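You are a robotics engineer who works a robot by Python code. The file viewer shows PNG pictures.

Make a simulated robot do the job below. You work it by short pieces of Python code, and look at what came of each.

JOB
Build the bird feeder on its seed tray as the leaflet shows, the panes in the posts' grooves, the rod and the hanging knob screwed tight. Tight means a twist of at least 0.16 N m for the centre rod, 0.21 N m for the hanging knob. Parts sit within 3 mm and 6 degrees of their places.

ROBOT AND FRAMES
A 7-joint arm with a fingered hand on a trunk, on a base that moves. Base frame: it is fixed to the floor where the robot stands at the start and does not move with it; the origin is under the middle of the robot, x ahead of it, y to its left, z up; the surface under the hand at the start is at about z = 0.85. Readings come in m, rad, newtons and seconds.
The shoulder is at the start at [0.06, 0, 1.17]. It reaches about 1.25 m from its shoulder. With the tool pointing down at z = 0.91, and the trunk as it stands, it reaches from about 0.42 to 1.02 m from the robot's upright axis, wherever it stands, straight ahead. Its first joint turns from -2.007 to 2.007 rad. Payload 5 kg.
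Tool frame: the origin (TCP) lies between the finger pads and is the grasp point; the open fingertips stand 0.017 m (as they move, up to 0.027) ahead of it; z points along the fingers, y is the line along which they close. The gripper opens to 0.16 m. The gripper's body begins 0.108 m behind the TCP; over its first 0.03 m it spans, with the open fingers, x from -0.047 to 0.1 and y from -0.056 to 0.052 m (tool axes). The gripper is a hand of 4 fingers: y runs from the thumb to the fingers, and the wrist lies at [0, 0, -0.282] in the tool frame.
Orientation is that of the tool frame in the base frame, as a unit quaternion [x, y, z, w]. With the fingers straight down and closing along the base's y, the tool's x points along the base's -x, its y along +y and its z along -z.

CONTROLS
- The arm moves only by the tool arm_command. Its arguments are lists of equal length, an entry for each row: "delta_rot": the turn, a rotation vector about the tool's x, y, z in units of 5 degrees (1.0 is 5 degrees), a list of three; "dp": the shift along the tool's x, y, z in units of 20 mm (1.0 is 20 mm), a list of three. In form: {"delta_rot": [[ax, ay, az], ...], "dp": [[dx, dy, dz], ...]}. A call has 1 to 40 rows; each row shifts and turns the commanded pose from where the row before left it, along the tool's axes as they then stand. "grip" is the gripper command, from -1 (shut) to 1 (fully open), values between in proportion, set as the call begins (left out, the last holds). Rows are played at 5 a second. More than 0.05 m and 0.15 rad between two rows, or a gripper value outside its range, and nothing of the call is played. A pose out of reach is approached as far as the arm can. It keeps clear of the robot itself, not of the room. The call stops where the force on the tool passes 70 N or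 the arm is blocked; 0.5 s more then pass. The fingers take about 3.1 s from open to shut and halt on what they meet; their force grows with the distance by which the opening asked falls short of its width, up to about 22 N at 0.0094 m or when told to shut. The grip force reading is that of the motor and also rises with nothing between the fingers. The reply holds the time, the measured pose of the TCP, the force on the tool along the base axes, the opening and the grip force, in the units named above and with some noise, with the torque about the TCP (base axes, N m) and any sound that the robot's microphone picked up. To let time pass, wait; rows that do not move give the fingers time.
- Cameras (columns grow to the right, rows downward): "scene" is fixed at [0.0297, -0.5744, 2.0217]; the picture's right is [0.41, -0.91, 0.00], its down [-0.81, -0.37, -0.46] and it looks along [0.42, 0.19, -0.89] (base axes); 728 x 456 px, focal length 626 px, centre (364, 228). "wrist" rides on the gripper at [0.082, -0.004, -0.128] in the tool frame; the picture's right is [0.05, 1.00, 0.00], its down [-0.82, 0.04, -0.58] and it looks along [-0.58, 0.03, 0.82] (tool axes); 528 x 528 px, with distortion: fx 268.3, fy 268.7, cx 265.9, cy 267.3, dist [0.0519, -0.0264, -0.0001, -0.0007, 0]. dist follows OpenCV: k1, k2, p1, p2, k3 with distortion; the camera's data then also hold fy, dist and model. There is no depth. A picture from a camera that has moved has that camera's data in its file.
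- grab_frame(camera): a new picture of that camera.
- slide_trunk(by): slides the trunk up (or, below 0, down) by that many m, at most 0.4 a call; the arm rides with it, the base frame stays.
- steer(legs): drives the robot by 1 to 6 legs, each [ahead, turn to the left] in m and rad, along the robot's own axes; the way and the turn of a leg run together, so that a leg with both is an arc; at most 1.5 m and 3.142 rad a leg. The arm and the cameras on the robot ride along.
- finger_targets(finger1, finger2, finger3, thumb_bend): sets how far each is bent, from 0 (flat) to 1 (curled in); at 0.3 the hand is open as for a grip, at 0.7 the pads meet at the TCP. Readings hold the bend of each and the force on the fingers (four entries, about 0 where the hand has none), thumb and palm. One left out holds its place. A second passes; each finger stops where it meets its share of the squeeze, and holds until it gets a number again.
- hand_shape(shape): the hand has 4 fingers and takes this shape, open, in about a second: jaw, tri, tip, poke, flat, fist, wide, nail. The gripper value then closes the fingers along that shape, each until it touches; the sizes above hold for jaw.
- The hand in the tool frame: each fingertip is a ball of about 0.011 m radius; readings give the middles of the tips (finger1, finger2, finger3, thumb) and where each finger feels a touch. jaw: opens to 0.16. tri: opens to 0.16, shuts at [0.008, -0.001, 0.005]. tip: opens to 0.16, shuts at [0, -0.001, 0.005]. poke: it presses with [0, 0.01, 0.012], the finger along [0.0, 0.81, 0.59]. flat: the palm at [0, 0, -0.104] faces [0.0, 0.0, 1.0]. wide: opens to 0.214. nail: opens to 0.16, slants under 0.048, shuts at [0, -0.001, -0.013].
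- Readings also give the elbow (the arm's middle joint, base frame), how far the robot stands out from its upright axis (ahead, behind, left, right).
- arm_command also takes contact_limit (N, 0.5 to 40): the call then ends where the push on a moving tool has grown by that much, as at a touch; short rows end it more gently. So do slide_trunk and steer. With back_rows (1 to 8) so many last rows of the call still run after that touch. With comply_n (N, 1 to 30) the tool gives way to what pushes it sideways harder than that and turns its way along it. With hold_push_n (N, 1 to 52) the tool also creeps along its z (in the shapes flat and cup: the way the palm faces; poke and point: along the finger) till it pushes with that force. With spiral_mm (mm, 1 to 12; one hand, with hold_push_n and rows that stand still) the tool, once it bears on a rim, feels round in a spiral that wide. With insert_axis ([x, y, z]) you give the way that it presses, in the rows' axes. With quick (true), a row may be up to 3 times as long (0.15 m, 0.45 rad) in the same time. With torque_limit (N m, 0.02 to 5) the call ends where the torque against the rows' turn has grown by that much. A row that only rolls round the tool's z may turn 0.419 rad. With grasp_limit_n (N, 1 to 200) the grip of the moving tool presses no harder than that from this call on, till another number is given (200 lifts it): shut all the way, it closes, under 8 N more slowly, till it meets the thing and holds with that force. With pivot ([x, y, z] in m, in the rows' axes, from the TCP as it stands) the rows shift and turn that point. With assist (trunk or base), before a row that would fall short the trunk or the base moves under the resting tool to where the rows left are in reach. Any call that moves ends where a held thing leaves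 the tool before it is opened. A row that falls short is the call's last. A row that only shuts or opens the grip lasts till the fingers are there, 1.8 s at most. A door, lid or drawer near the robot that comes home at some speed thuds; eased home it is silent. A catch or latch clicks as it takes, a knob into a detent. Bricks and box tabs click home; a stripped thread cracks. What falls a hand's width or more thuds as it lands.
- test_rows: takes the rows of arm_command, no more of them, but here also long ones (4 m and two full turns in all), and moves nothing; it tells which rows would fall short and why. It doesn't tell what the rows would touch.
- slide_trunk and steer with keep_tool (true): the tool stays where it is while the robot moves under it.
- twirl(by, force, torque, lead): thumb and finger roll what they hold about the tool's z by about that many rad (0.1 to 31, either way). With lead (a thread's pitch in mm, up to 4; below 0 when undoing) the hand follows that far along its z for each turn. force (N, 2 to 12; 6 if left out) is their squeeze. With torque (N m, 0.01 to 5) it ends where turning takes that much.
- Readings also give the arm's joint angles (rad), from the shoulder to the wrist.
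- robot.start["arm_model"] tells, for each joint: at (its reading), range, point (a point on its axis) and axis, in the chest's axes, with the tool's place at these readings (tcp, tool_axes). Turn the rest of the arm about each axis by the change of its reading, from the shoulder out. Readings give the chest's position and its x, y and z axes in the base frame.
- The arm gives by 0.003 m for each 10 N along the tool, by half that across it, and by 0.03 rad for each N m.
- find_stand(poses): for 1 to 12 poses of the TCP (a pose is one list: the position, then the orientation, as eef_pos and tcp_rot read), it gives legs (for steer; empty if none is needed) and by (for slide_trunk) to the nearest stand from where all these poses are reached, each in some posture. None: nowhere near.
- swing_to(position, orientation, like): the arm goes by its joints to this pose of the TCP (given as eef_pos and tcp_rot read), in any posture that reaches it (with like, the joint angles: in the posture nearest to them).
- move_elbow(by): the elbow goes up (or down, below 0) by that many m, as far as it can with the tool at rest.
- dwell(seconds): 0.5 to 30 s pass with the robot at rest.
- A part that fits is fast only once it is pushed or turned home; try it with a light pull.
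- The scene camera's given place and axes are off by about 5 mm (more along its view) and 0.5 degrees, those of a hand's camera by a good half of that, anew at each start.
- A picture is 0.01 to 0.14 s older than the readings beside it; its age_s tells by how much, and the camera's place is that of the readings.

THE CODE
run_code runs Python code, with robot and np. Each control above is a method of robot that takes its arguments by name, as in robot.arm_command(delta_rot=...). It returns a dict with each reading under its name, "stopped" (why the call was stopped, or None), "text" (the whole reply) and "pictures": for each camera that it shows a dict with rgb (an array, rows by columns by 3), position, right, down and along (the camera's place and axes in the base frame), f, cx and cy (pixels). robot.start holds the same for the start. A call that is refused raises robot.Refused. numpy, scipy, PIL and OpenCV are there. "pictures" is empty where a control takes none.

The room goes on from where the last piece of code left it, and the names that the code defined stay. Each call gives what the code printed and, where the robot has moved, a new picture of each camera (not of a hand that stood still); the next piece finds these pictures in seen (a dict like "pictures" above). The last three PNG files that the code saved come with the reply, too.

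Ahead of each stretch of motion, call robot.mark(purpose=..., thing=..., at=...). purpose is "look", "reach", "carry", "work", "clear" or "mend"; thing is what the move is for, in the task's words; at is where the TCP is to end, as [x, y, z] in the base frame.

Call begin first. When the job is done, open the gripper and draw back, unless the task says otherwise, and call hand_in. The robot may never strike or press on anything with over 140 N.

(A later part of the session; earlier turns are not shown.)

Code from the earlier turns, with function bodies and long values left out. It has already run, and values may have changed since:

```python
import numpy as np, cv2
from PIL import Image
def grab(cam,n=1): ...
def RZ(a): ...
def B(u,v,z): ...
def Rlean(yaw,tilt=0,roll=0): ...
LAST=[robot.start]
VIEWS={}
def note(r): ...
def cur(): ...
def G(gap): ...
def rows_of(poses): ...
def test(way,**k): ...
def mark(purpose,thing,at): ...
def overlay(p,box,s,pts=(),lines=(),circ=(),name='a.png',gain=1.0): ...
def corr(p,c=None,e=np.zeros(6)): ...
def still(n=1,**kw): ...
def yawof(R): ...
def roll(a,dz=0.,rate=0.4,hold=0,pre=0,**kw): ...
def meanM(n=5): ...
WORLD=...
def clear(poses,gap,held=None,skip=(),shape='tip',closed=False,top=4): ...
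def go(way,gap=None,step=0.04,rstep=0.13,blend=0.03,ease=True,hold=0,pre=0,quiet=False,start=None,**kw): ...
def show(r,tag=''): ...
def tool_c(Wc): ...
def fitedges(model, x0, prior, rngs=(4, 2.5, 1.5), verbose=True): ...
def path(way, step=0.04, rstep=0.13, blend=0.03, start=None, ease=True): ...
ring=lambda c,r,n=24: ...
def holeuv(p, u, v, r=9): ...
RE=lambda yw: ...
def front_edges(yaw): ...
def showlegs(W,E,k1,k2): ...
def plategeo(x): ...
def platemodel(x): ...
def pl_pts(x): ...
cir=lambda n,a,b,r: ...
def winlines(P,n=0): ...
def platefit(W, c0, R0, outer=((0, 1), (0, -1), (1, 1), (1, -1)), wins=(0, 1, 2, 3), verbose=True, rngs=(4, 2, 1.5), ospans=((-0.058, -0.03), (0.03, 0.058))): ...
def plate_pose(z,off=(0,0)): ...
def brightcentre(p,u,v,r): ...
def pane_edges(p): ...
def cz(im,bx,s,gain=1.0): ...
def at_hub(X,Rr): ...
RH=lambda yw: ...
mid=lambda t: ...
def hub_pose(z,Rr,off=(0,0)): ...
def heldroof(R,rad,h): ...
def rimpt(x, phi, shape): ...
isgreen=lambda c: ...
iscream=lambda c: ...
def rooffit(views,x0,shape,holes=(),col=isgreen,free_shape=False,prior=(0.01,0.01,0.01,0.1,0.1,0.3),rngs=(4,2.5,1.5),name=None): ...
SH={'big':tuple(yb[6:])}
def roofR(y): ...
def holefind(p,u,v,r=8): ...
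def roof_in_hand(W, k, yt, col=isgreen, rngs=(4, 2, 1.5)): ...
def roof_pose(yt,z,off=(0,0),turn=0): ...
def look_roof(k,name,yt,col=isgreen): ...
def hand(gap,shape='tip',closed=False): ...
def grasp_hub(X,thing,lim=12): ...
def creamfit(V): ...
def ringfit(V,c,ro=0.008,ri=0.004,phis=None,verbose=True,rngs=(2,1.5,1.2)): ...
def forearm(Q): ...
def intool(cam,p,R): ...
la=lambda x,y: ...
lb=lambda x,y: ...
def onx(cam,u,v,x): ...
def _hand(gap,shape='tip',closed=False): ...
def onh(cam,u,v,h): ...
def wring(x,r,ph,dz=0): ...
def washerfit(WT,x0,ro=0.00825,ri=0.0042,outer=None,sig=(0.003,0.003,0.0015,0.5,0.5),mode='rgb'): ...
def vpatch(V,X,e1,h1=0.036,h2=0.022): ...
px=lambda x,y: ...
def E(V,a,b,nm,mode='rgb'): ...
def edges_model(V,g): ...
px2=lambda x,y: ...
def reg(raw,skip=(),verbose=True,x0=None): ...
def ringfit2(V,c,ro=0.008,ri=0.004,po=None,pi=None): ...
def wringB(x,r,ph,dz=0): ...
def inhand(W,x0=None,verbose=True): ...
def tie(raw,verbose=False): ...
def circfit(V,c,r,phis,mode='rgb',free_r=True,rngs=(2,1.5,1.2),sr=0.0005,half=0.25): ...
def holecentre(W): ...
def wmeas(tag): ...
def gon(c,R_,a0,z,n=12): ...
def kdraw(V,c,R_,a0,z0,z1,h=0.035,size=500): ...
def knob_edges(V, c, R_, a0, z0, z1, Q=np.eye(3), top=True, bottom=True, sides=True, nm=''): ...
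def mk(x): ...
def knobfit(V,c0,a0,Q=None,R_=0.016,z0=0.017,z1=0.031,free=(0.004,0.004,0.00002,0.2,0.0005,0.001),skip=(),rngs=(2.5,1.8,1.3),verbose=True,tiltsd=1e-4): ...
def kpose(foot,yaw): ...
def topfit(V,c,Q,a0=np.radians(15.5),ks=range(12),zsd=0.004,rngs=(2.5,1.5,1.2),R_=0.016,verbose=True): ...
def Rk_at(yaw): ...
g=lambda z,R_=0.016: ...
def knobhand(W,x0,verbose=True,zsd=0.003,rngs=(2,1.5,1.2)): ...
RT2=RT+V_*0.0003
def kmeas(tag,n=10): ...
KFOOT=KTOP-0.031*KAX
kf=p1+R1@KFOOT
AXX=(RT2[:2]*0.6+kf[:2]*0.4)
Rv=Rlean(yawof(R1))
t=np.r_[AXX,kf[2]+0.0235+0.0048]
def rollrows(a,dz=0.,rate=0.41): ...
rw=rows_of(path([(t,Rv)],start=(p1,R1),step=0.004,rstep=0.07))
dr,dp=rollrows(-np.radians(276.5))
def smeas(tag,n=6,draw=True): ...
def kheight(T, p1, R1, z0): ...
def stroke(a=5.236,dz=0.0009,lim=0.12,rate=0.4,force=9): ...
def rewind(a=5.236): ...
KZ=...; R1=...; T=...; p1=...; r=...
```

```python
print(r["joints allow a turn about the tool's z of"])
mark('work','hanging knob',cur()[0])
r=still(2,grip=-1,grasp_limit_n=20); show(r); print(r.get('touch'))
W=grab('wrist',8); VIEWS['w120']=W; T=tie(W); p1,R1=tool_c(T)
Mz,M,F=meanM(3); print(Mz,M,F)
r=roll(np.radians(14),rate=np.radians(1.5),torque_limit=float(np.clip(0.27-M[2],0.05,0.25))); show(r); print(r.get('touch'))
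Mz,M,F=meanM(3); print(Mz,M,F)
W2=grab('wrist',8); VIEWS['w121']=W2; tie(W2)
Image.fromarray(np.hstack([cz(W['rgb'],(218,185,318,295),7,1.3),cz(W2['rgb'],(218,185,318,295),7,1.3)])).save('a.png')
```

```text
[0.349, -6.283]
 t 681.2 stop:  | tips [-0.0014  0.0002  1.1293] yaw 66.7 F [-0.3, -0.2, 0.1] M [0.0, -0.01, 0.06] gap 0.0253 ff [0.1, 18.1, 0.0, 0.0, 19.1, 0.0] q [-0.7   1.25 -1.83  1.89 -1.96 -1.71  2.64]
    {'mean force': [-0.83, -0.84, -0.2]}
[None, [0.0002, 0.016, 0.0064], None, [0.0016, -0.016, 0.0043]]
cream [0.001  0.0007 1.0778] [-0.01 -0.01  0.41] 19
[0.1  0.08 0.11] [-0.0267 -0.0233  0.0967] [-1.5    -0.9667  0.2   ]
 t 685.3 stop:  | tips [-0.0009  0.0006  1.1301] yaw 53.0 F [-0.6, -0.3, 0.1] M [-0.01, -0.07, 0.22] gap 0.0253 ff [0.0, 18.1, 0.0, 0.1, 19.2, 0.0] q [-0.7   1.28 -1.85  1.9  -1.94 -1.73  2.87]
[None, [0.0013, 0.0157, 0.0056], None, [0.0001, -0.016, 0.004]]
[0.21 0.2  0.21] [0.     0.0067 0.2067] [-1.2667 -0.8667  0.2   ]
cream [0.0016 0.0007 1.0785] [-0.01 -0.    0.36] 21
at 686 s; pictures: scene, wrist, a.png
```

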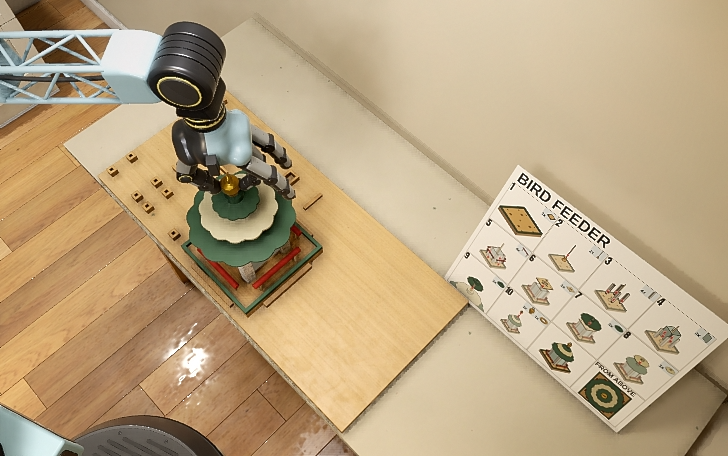

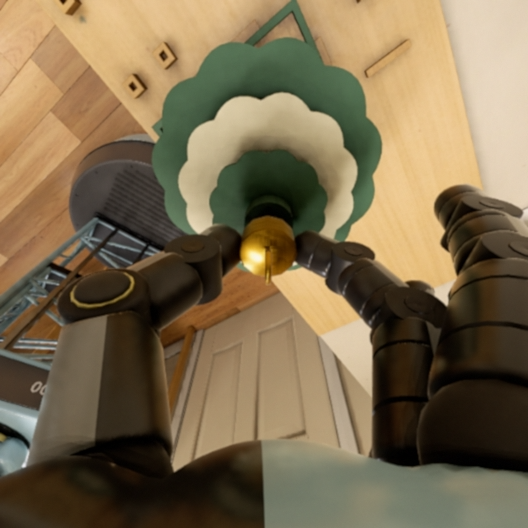

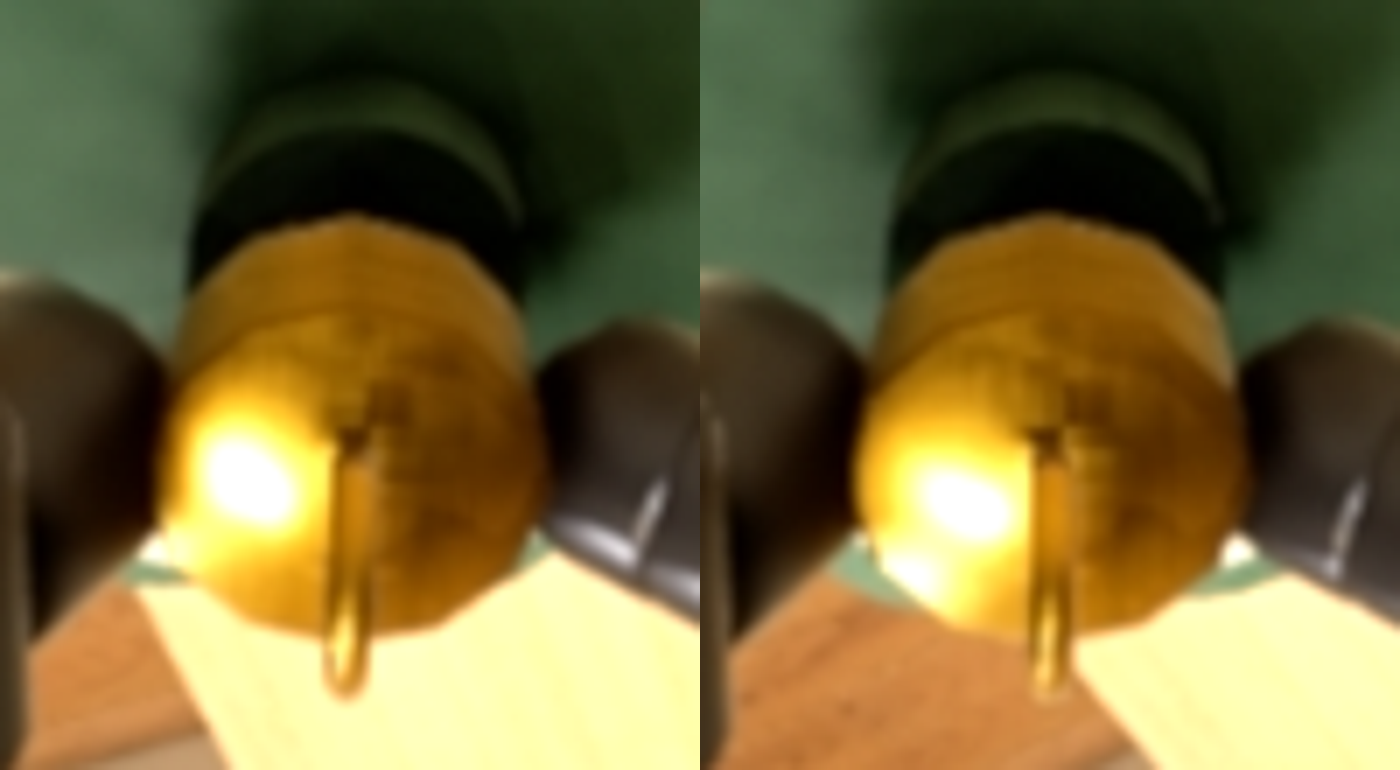

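```python
a=np.radians(9); print(robot.test_rows(delta_rot=[[0,0,0.3]]*6,dp=[[0,0,0]]*6)['text'][:160]); print(LAST[0]["joints allow a turn about the tool's z of"])
t_=robot.test_rows(delta_rot=[[0,0,0.3]]*6,dp=[[0,0,0]]*6)['text']
if t_.startswith('every'):
    mark('work','hanging knob',cur()[0])
    r=roll(a,rate=np.radians(1.3),torque_limit=0.09); show(r); print(r.get('touch'))
    Mz,M,F=meanM(4); print(Mz,M,F)
    W3=grab('wrist',8); VIEWS['w122']=W3; tie(W3)
    Image.fromarray(np.hstack([cz(W2['rgb'],(218,185,318,295),7,1.3),cz(W3['rgb'],(218,185,318,295),7,1.3)])).save('a.png')
```

```text
every row is in reach
fingertips at the last pose, as now bent (base frame): [[0.499, -0.224, 1.13], [0.443, -0.169, 1.129], [0.444, -0.247, 1.13], [0.423, -0.1
[0.175, -6.283]
 t 688.2 stop:  | tips [-0.0008 -0.0007  1.1295] yaw 43.8 F [-0.2, -0.3, 0.9] M [0.01, -0.02, 0.22] gap 0.0253 ff [0.1, 18.6, 0.0, 0.0, 19.0, 0.0] q [-0.67  1.35 -1.9   1.89 -1.9  -1.8   3.  ]
[None, [0.0007, 0.0163, 0.0061], None, [-0.0001, -0.0162, 0.0044]]
[0.2  0.21 0.23 0.24] [-0.0125 -0.025   0.22  ] [-1.275 -0.7    0.25 ]
cream [ 0.0017 -0.001   1.078 ] [-0.02 -0.01  0.31] 22
at 689 s; pictures: scene, wrist, a.png
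```

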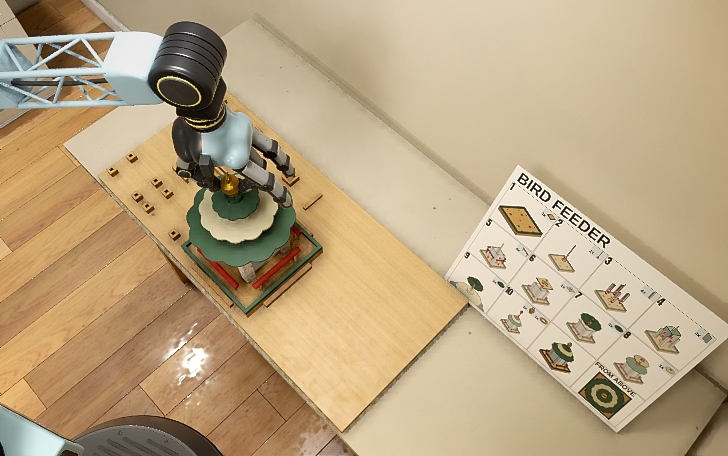

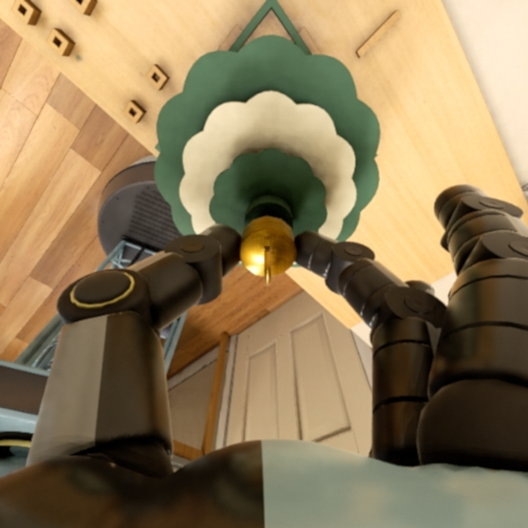

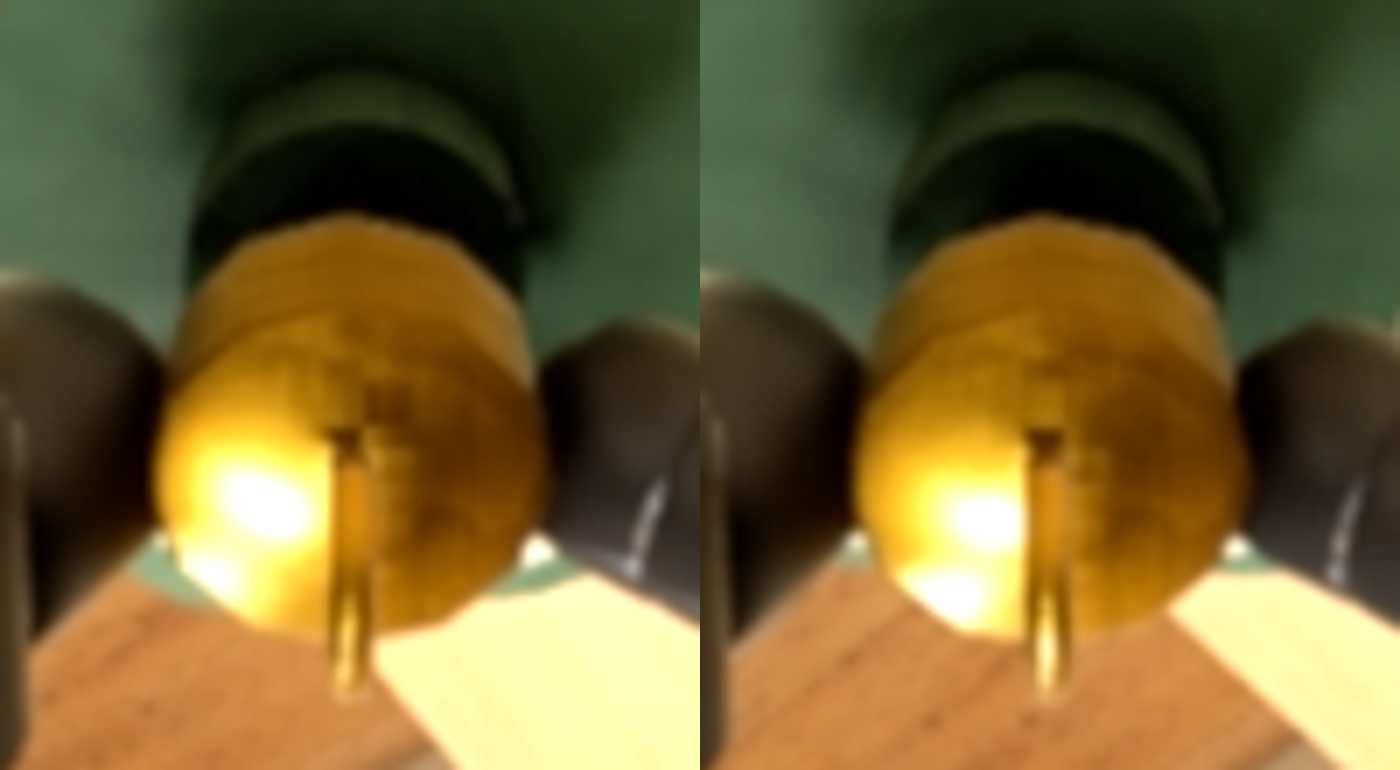

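```python
mark('work','hanging knob',cur()[0])
r=rewind(np.radians(163)); print(meanM(2)[1])
r=roll(np.radians(140),dz=0.0003,rate=np.radians(7),pre=2,grip=-1,grasp_limit_n=200,torque_limit=0.28); show(r); print(r['stopped'],r.get('touch'))
Mz,M,F=meanM(4); print(Mz,M,F)
W4=grab('wrist',8); VIEWS['w123']=W4; tie(W4)
Image.fromarray(cz(W4['rgb'],(168,120,368,300),5,1.3)).save('a.png')
```

```text
back: F [0.4, 0.1, 0.1] ff [0.1, 0.0, 0.0, 0.0, 0.1, 0.0] q7 0.374
[0.025 0.005 0.01 ]
 t 698.7 stop: stopped in row 14: the torque grew by the amount asked; the commanded  | tips [-0.0004 -0.0026  1.1299] yaw 141.4 F [0.9, -5.6, 0.5] M [-0.03, -0.01, -0.12] gap 0.0258 ff [0.0, 21.0, 0.0, 0.1, 21.7, 0.0] q [-0.73  1.12 -1.74  1.89 -2.05 -1.57  1.4 ]
stopped in row 14: the torque grew by the amount asked; the commanded pose is now the measured one [None, [0.0017, 0.0168, 0.0059], None, [0.0008, -0.0151, 0.0039]]
[-0.13 -0.11 -0.14 -0.11] [ 0.0175 -0.05   -0.1225] [ 1.625 -3.85  -0.125]
cream [-0.0002  0.      1.0785] [ 0.   -0.02  0.13] 22
at 700 s; pictures: scene, wrist, a.png
```

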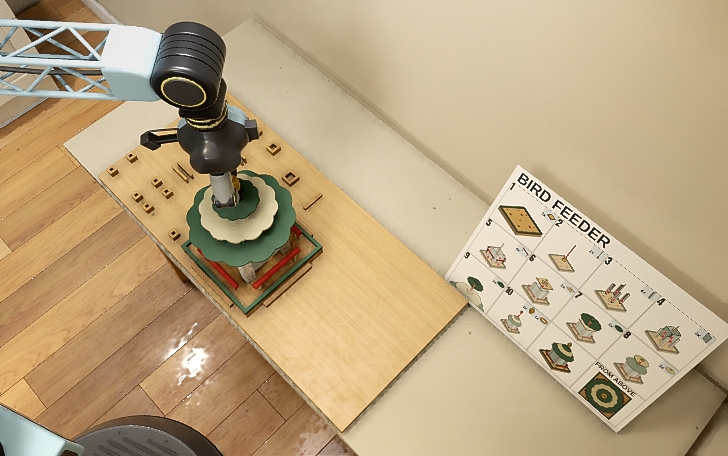

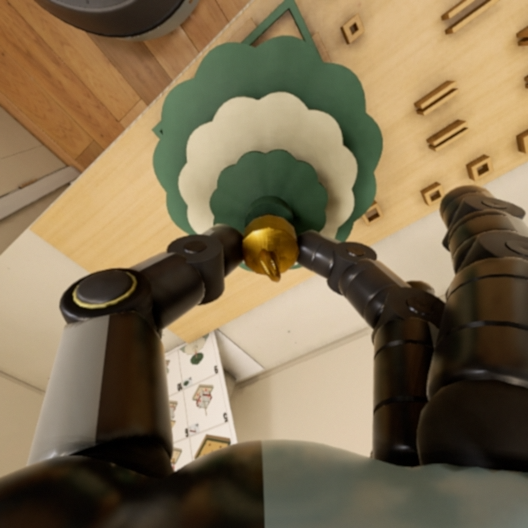

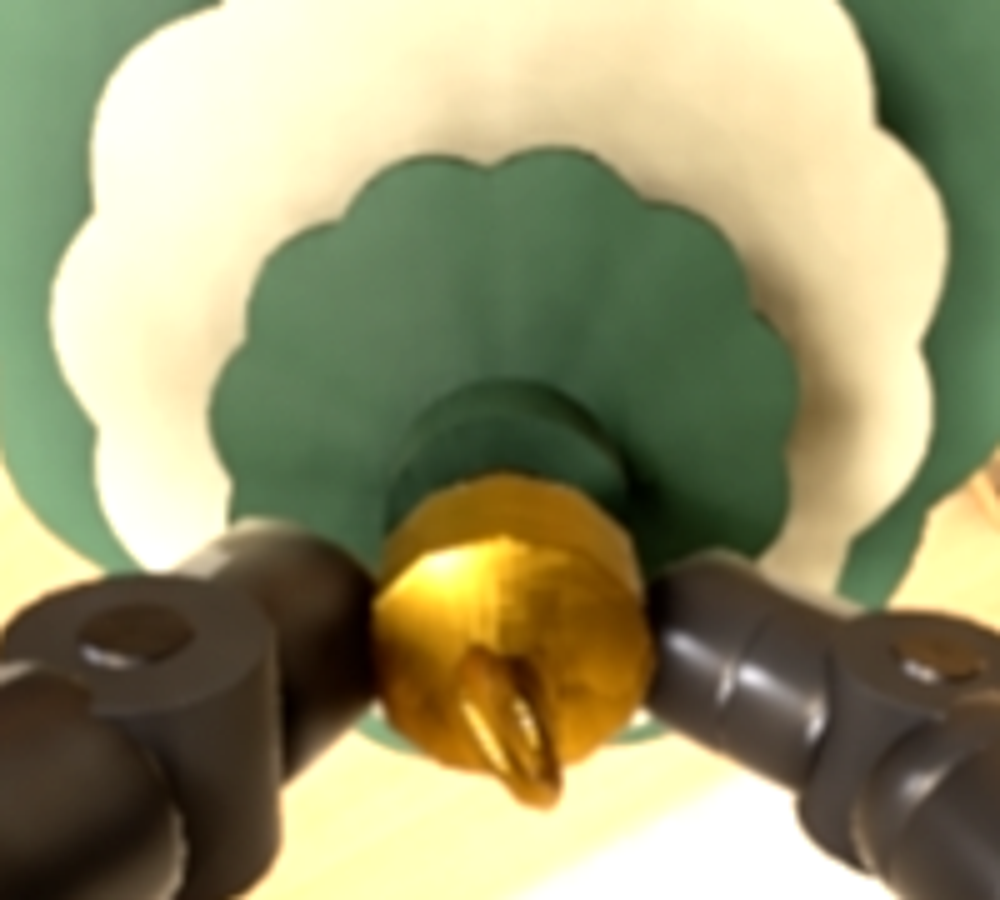

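```python
p,R=cur(); d=np.r_[F[:2],0]/np.linalg.norm(F[:2])*0.0008; n=11
poses=[(p+d*min(1,k/3),RZ(-np.radians(1.3*k))@R) for k in range(n+1)]
mark('work','hanging knob',p+d)
r=note(robot.arm_command(**rows_of(poses),torque_limit=0.40)); show(r); print(r['stopped'],r.get('touch'))
Mz,M,F=meanM(4); print(Mz,M,F)
W5=grab('wrist',8); VIEWS['w124']=W5; tie(W5)
Image.fromarray(np.hstack([cz(W4['rgb'],(218,185,318,295),7,1.3),cz(W5['rgb'],(218,185,318,295),7,1.3)])).save('a.png')
```

```text
t 704.4 stop:  | tips [ 0.0012 -0.0017  1.1291] yaw 128.0 F [0.9, -3.4, -0.4] M [-0.02, -0.02, 0.33] gap 0.0259 ff [0.0, 21.3, 0.0, 0.0, 22.0, 0.0] q [-0.72  1.15 -1.76  1.89 -2.02 -1.6   1.61]
None [None, [-0.0007, 0.0172, 0.0064], None, [0.0, -0.0154, 0.0042]]
[0.31 0.31 0.31 0.28] [ 0.0075 -0.03    0.3025] [ 0.425 -3.425  0.225]
cream [0.002  0.0012 1.0775] [ 0.   -0.    0.14] 20
at 706 s; pictures: scene, wrist, a.png
```

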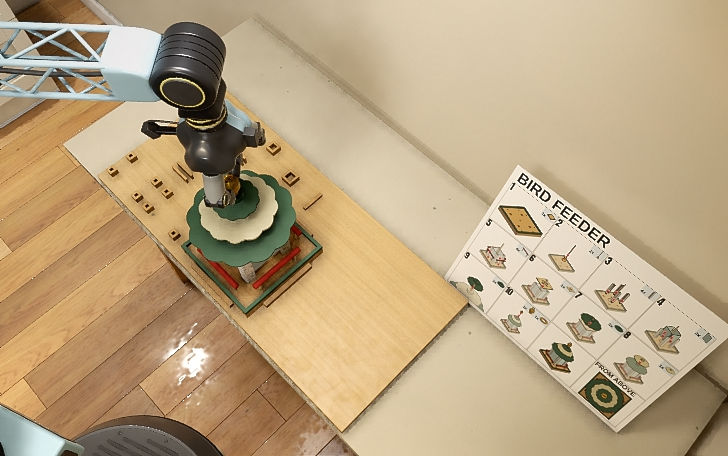

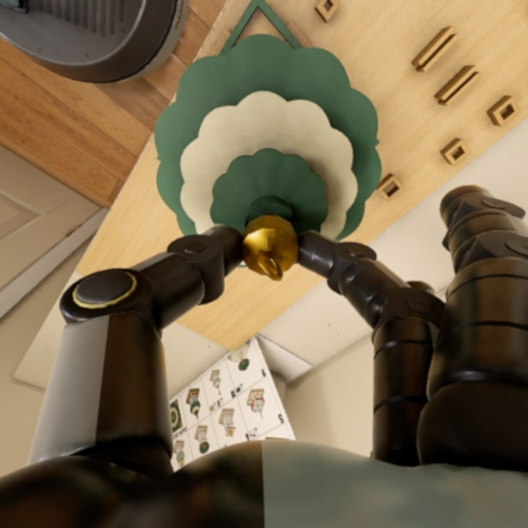

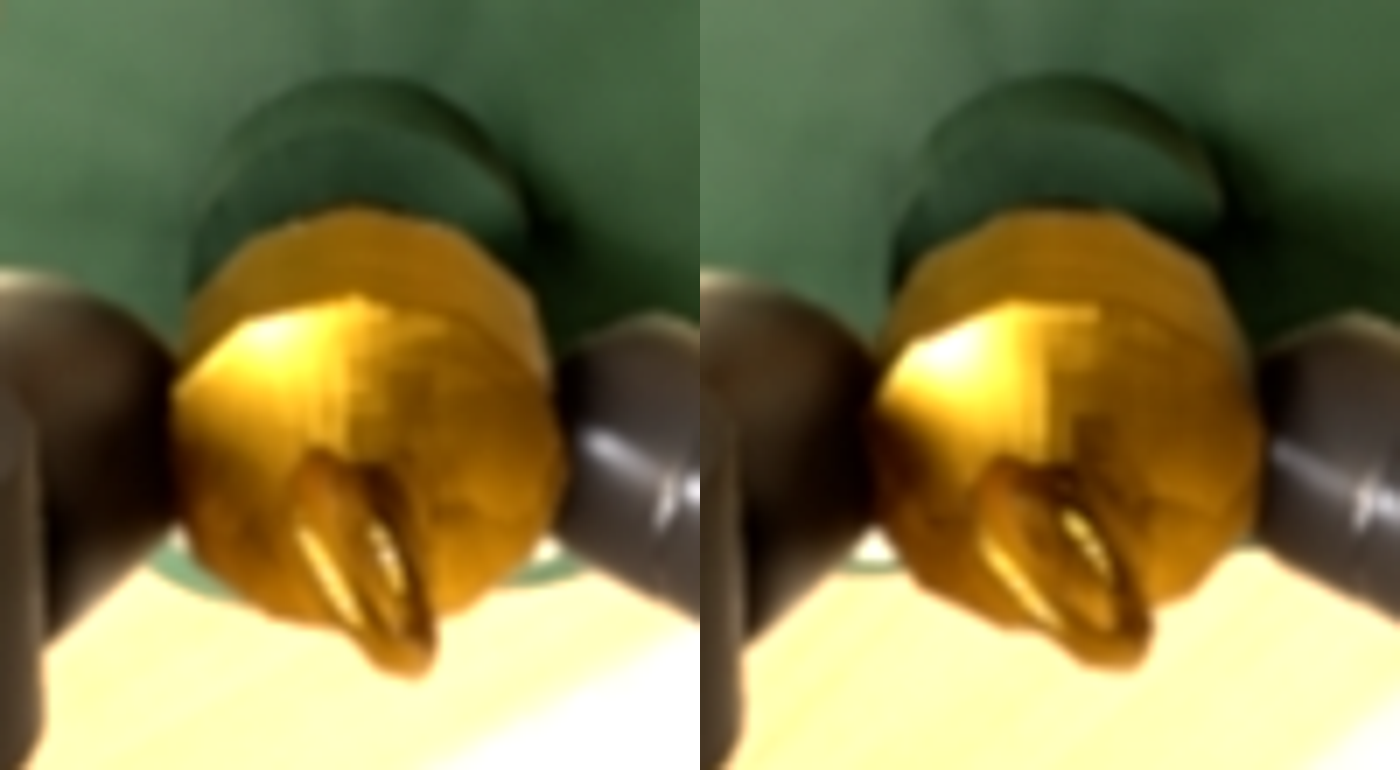

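```python
WORLD.pop('knob'); WORLD.pop('ring'); WORLD['kn']=(0,0,0.016,0.016,1.107,1.14); WORLD['kring']=(0,0,0.011,0.011,1.14,1.165)
p,R=cur(); t=B(-0.12,0.16,1.23)
way=[(p+[0,0,0.055],R,0.02),(B(-0.03,0.04,1.225),R),(t,R)]
clear(path(way,start=(p,R))[1:],0.07); print(test(way,start=(p,R))['text'][:40])
mark('clear','hanging knob',t)
r=still(1,grip=G(0.06)); print(r['finger_gap'],r['finger forces'],r['moment'])
r=go(way,gap=0.16,start=(p,R))
W=grab('wrist',10); VIEWS['w125']=W; S=grab('scene',12); VIEWS['s125']=S
Image.fromarray(cz(S['rgb'],(170,150,340,325),6,1.1)).save('a.png'); Image.fromarray(cz(W['rgb'],(164,150,364,400),4,1.2)).save('b.png')
```

```text
clearance: [('kn', 'thumb', 13, 0.0), ('kn', 'finger', 13, 0.0), ('kring', 'thumb', 20, 0.25), ('kring', 'finger', 20, 0.5)] rows 10
every row is in reach
fingertips at the 
0.0589 [0.0, 0.0, 0.1, 0.0, 0.0, 0.0] [-0.04, -0.03, 0.0]
 t 709.8 stop:  | tips [-0.1209  0.1599  1.2264] yaw 127.4 F [-0.8, 0.2, -0.3] M [-0.08, 0.03, -0.01] gap 0.1598 ff [0.0, 0.0, 0.0, 0.0, 0.0, 0.0] q [-1.18  1.06 -1.96  1.95 -2.18 -1.7   1.93]
at 710 s; pictures: scene, wrist, a.png, b.png
```

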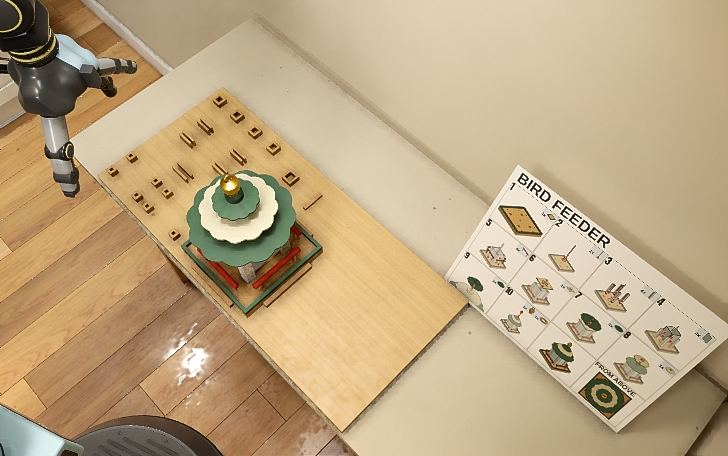

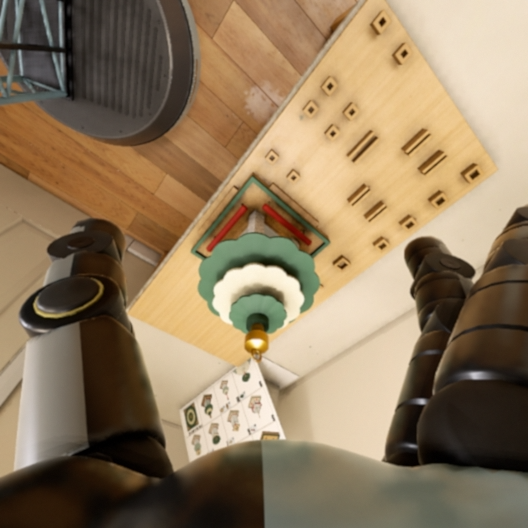

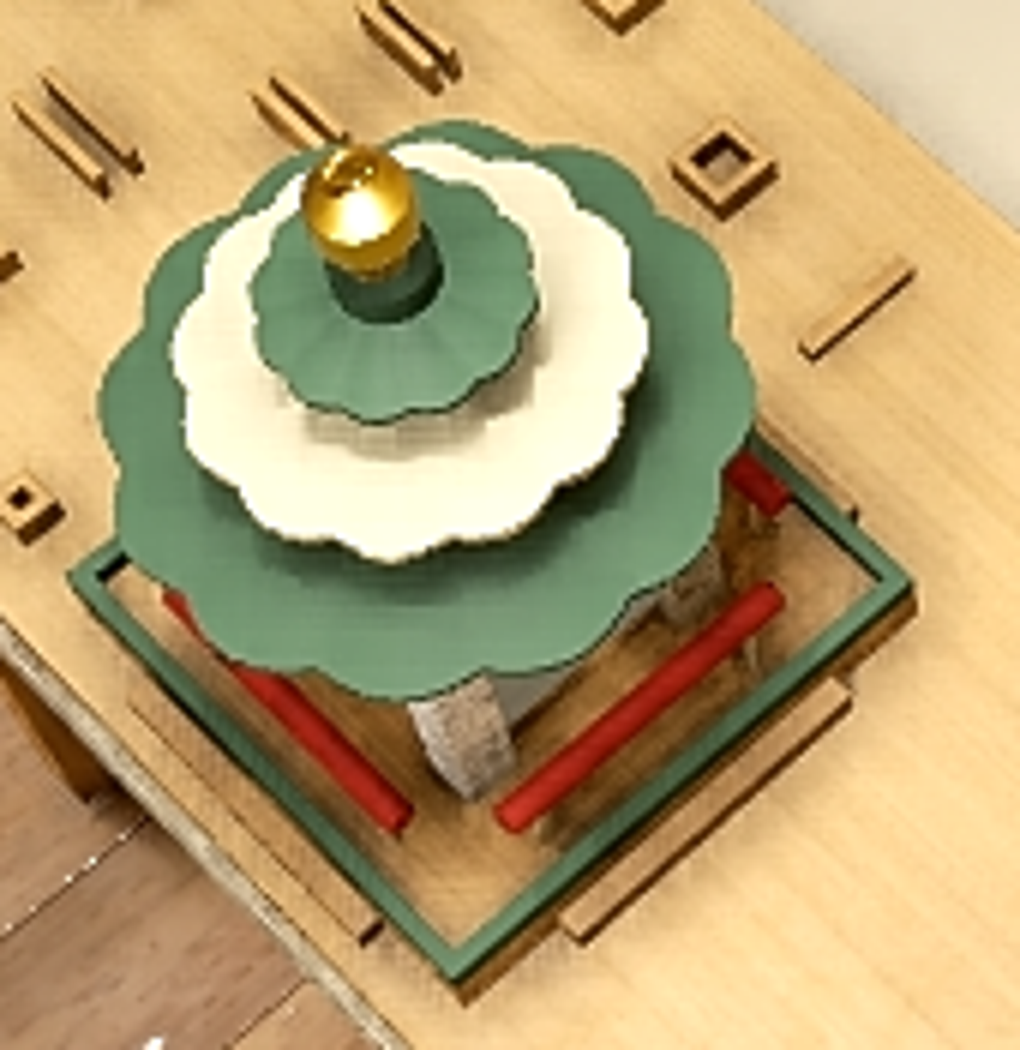

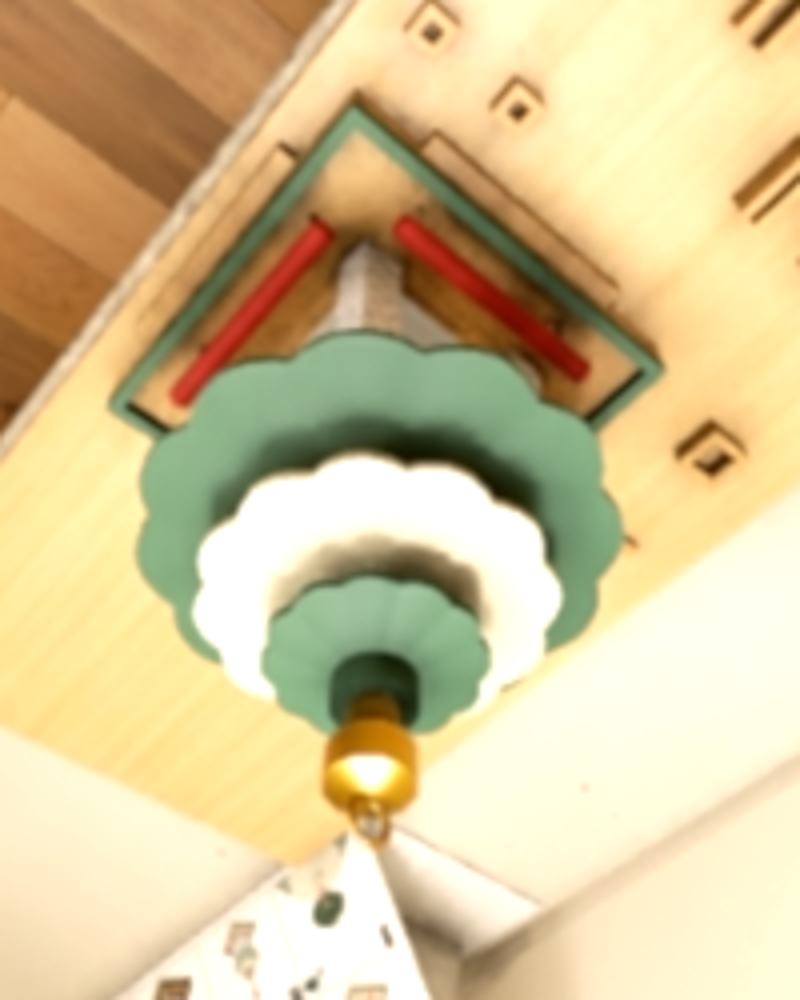

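```python
Sc=corr(S); Wc=corr(W); T=tie(W); ys=creamfit(Sc); creamfit(corr(VIEWS['s80']))
L=[[B(-0.0802,-0.0575,0.9205),B(-0.0802,0.0575,0.9205)],[B(0.0802,-0.0575,0.9205),B(0.0802,0.0575,0.9205)],[B(-0.0575,-0.0802,0.9205),B(0.0575,-0.0802,0.9205)],[B(-0.0575,0.0802,0.9205),B(0.0575,0.0802,0.9205)]]
for nm,z in (('big',1.050),('small',1.1055)): L.append([rimpt(np.r_[RT2[:2],z,0,0,0],f,SH[nm]) for f in np.radians(np.arange(0,361,3))])
L.append(ring(np.r_[RT2[:2],1.138],0.016))
a=overlay(Sc,(175,160,330,320),5,lines=L,name=None); b=overlay(T,(180,165,340,365),4,lines=L,name=None)
Image.fromarray(np.hstack([a,b])).save('a.png')
A=VIEWS['s80']['f32']; Bf=S['f32']; A=A*(Bf[330:400,300:400].mean()/A[330:400,300:400].mean())
Image.fromarray(cz(np.clip(128+2*(Bf-A),0,255),(175,160,330,320),5)).save('b.png')
```

```text
cream [ 0.0012 -0.0004  1.0778] [ 0.   -0.02  0.03] 19
cream [ 0.0016 -0.      1.0789] [-0.02  0.    0.26] 28
cream [0.0017 0.0002 1.0789] [-0.02  0.01  0.37] 28
at 710 s; pictures: a.png, b.png
```

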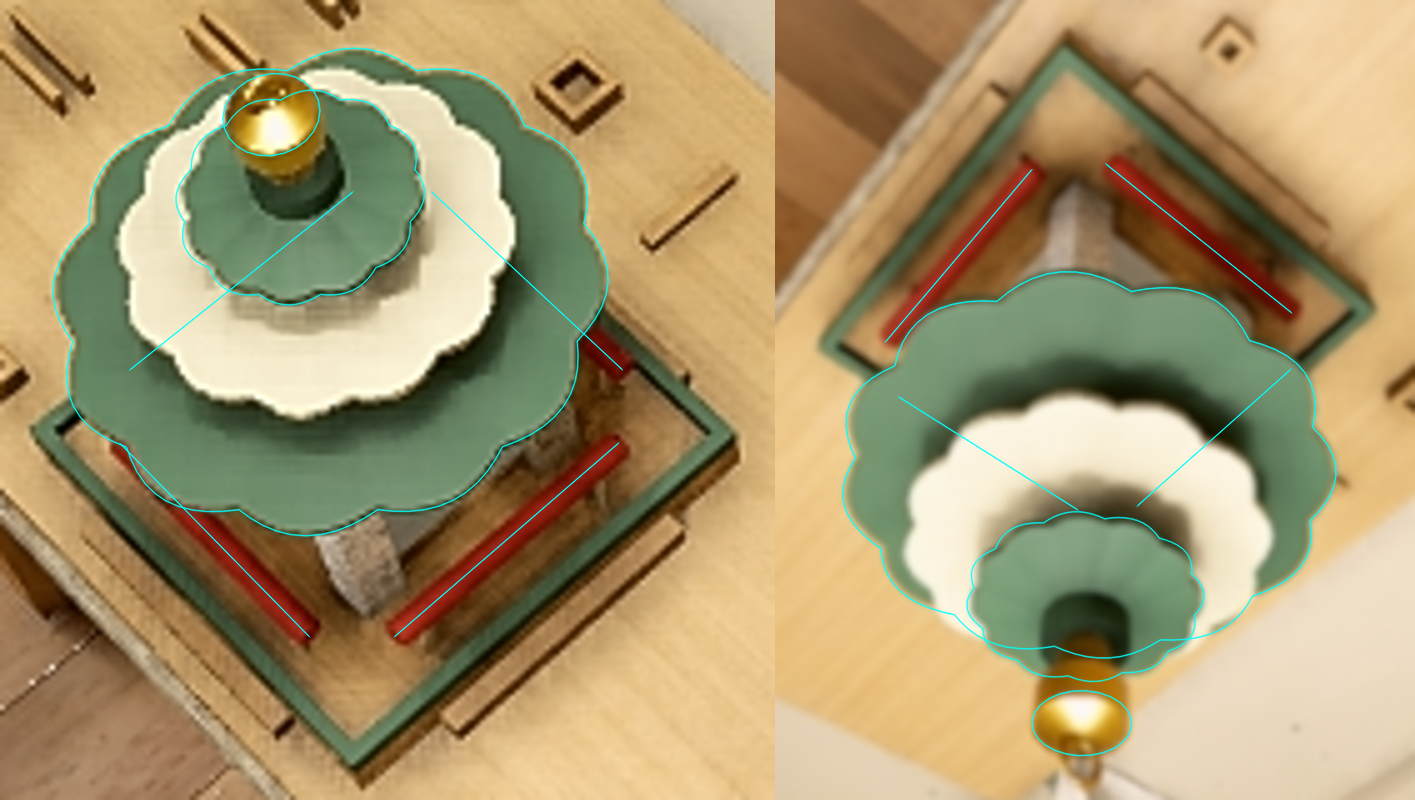

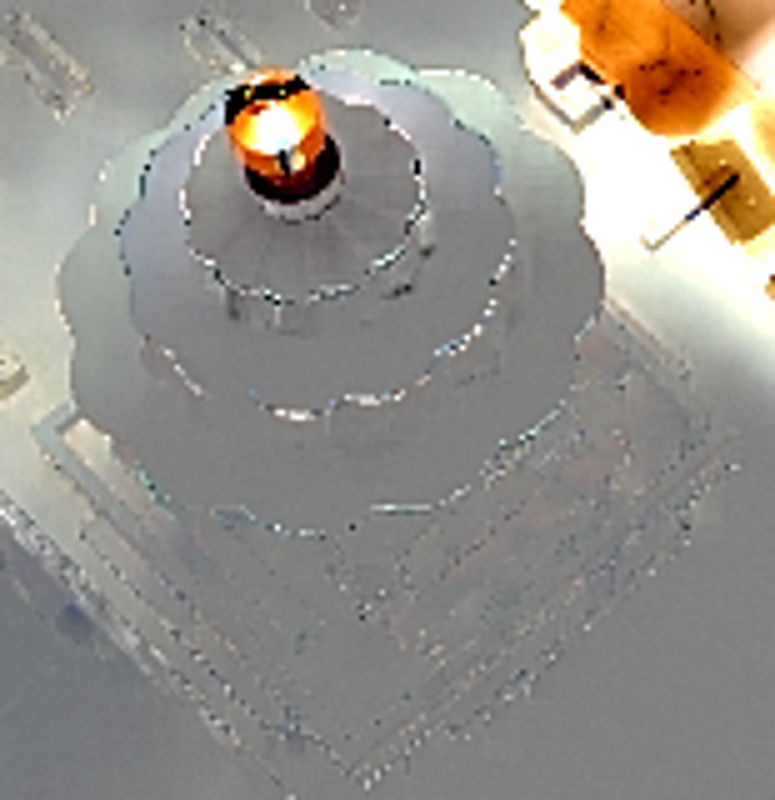

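Request:
hand_in()

```text
Handed in.
```

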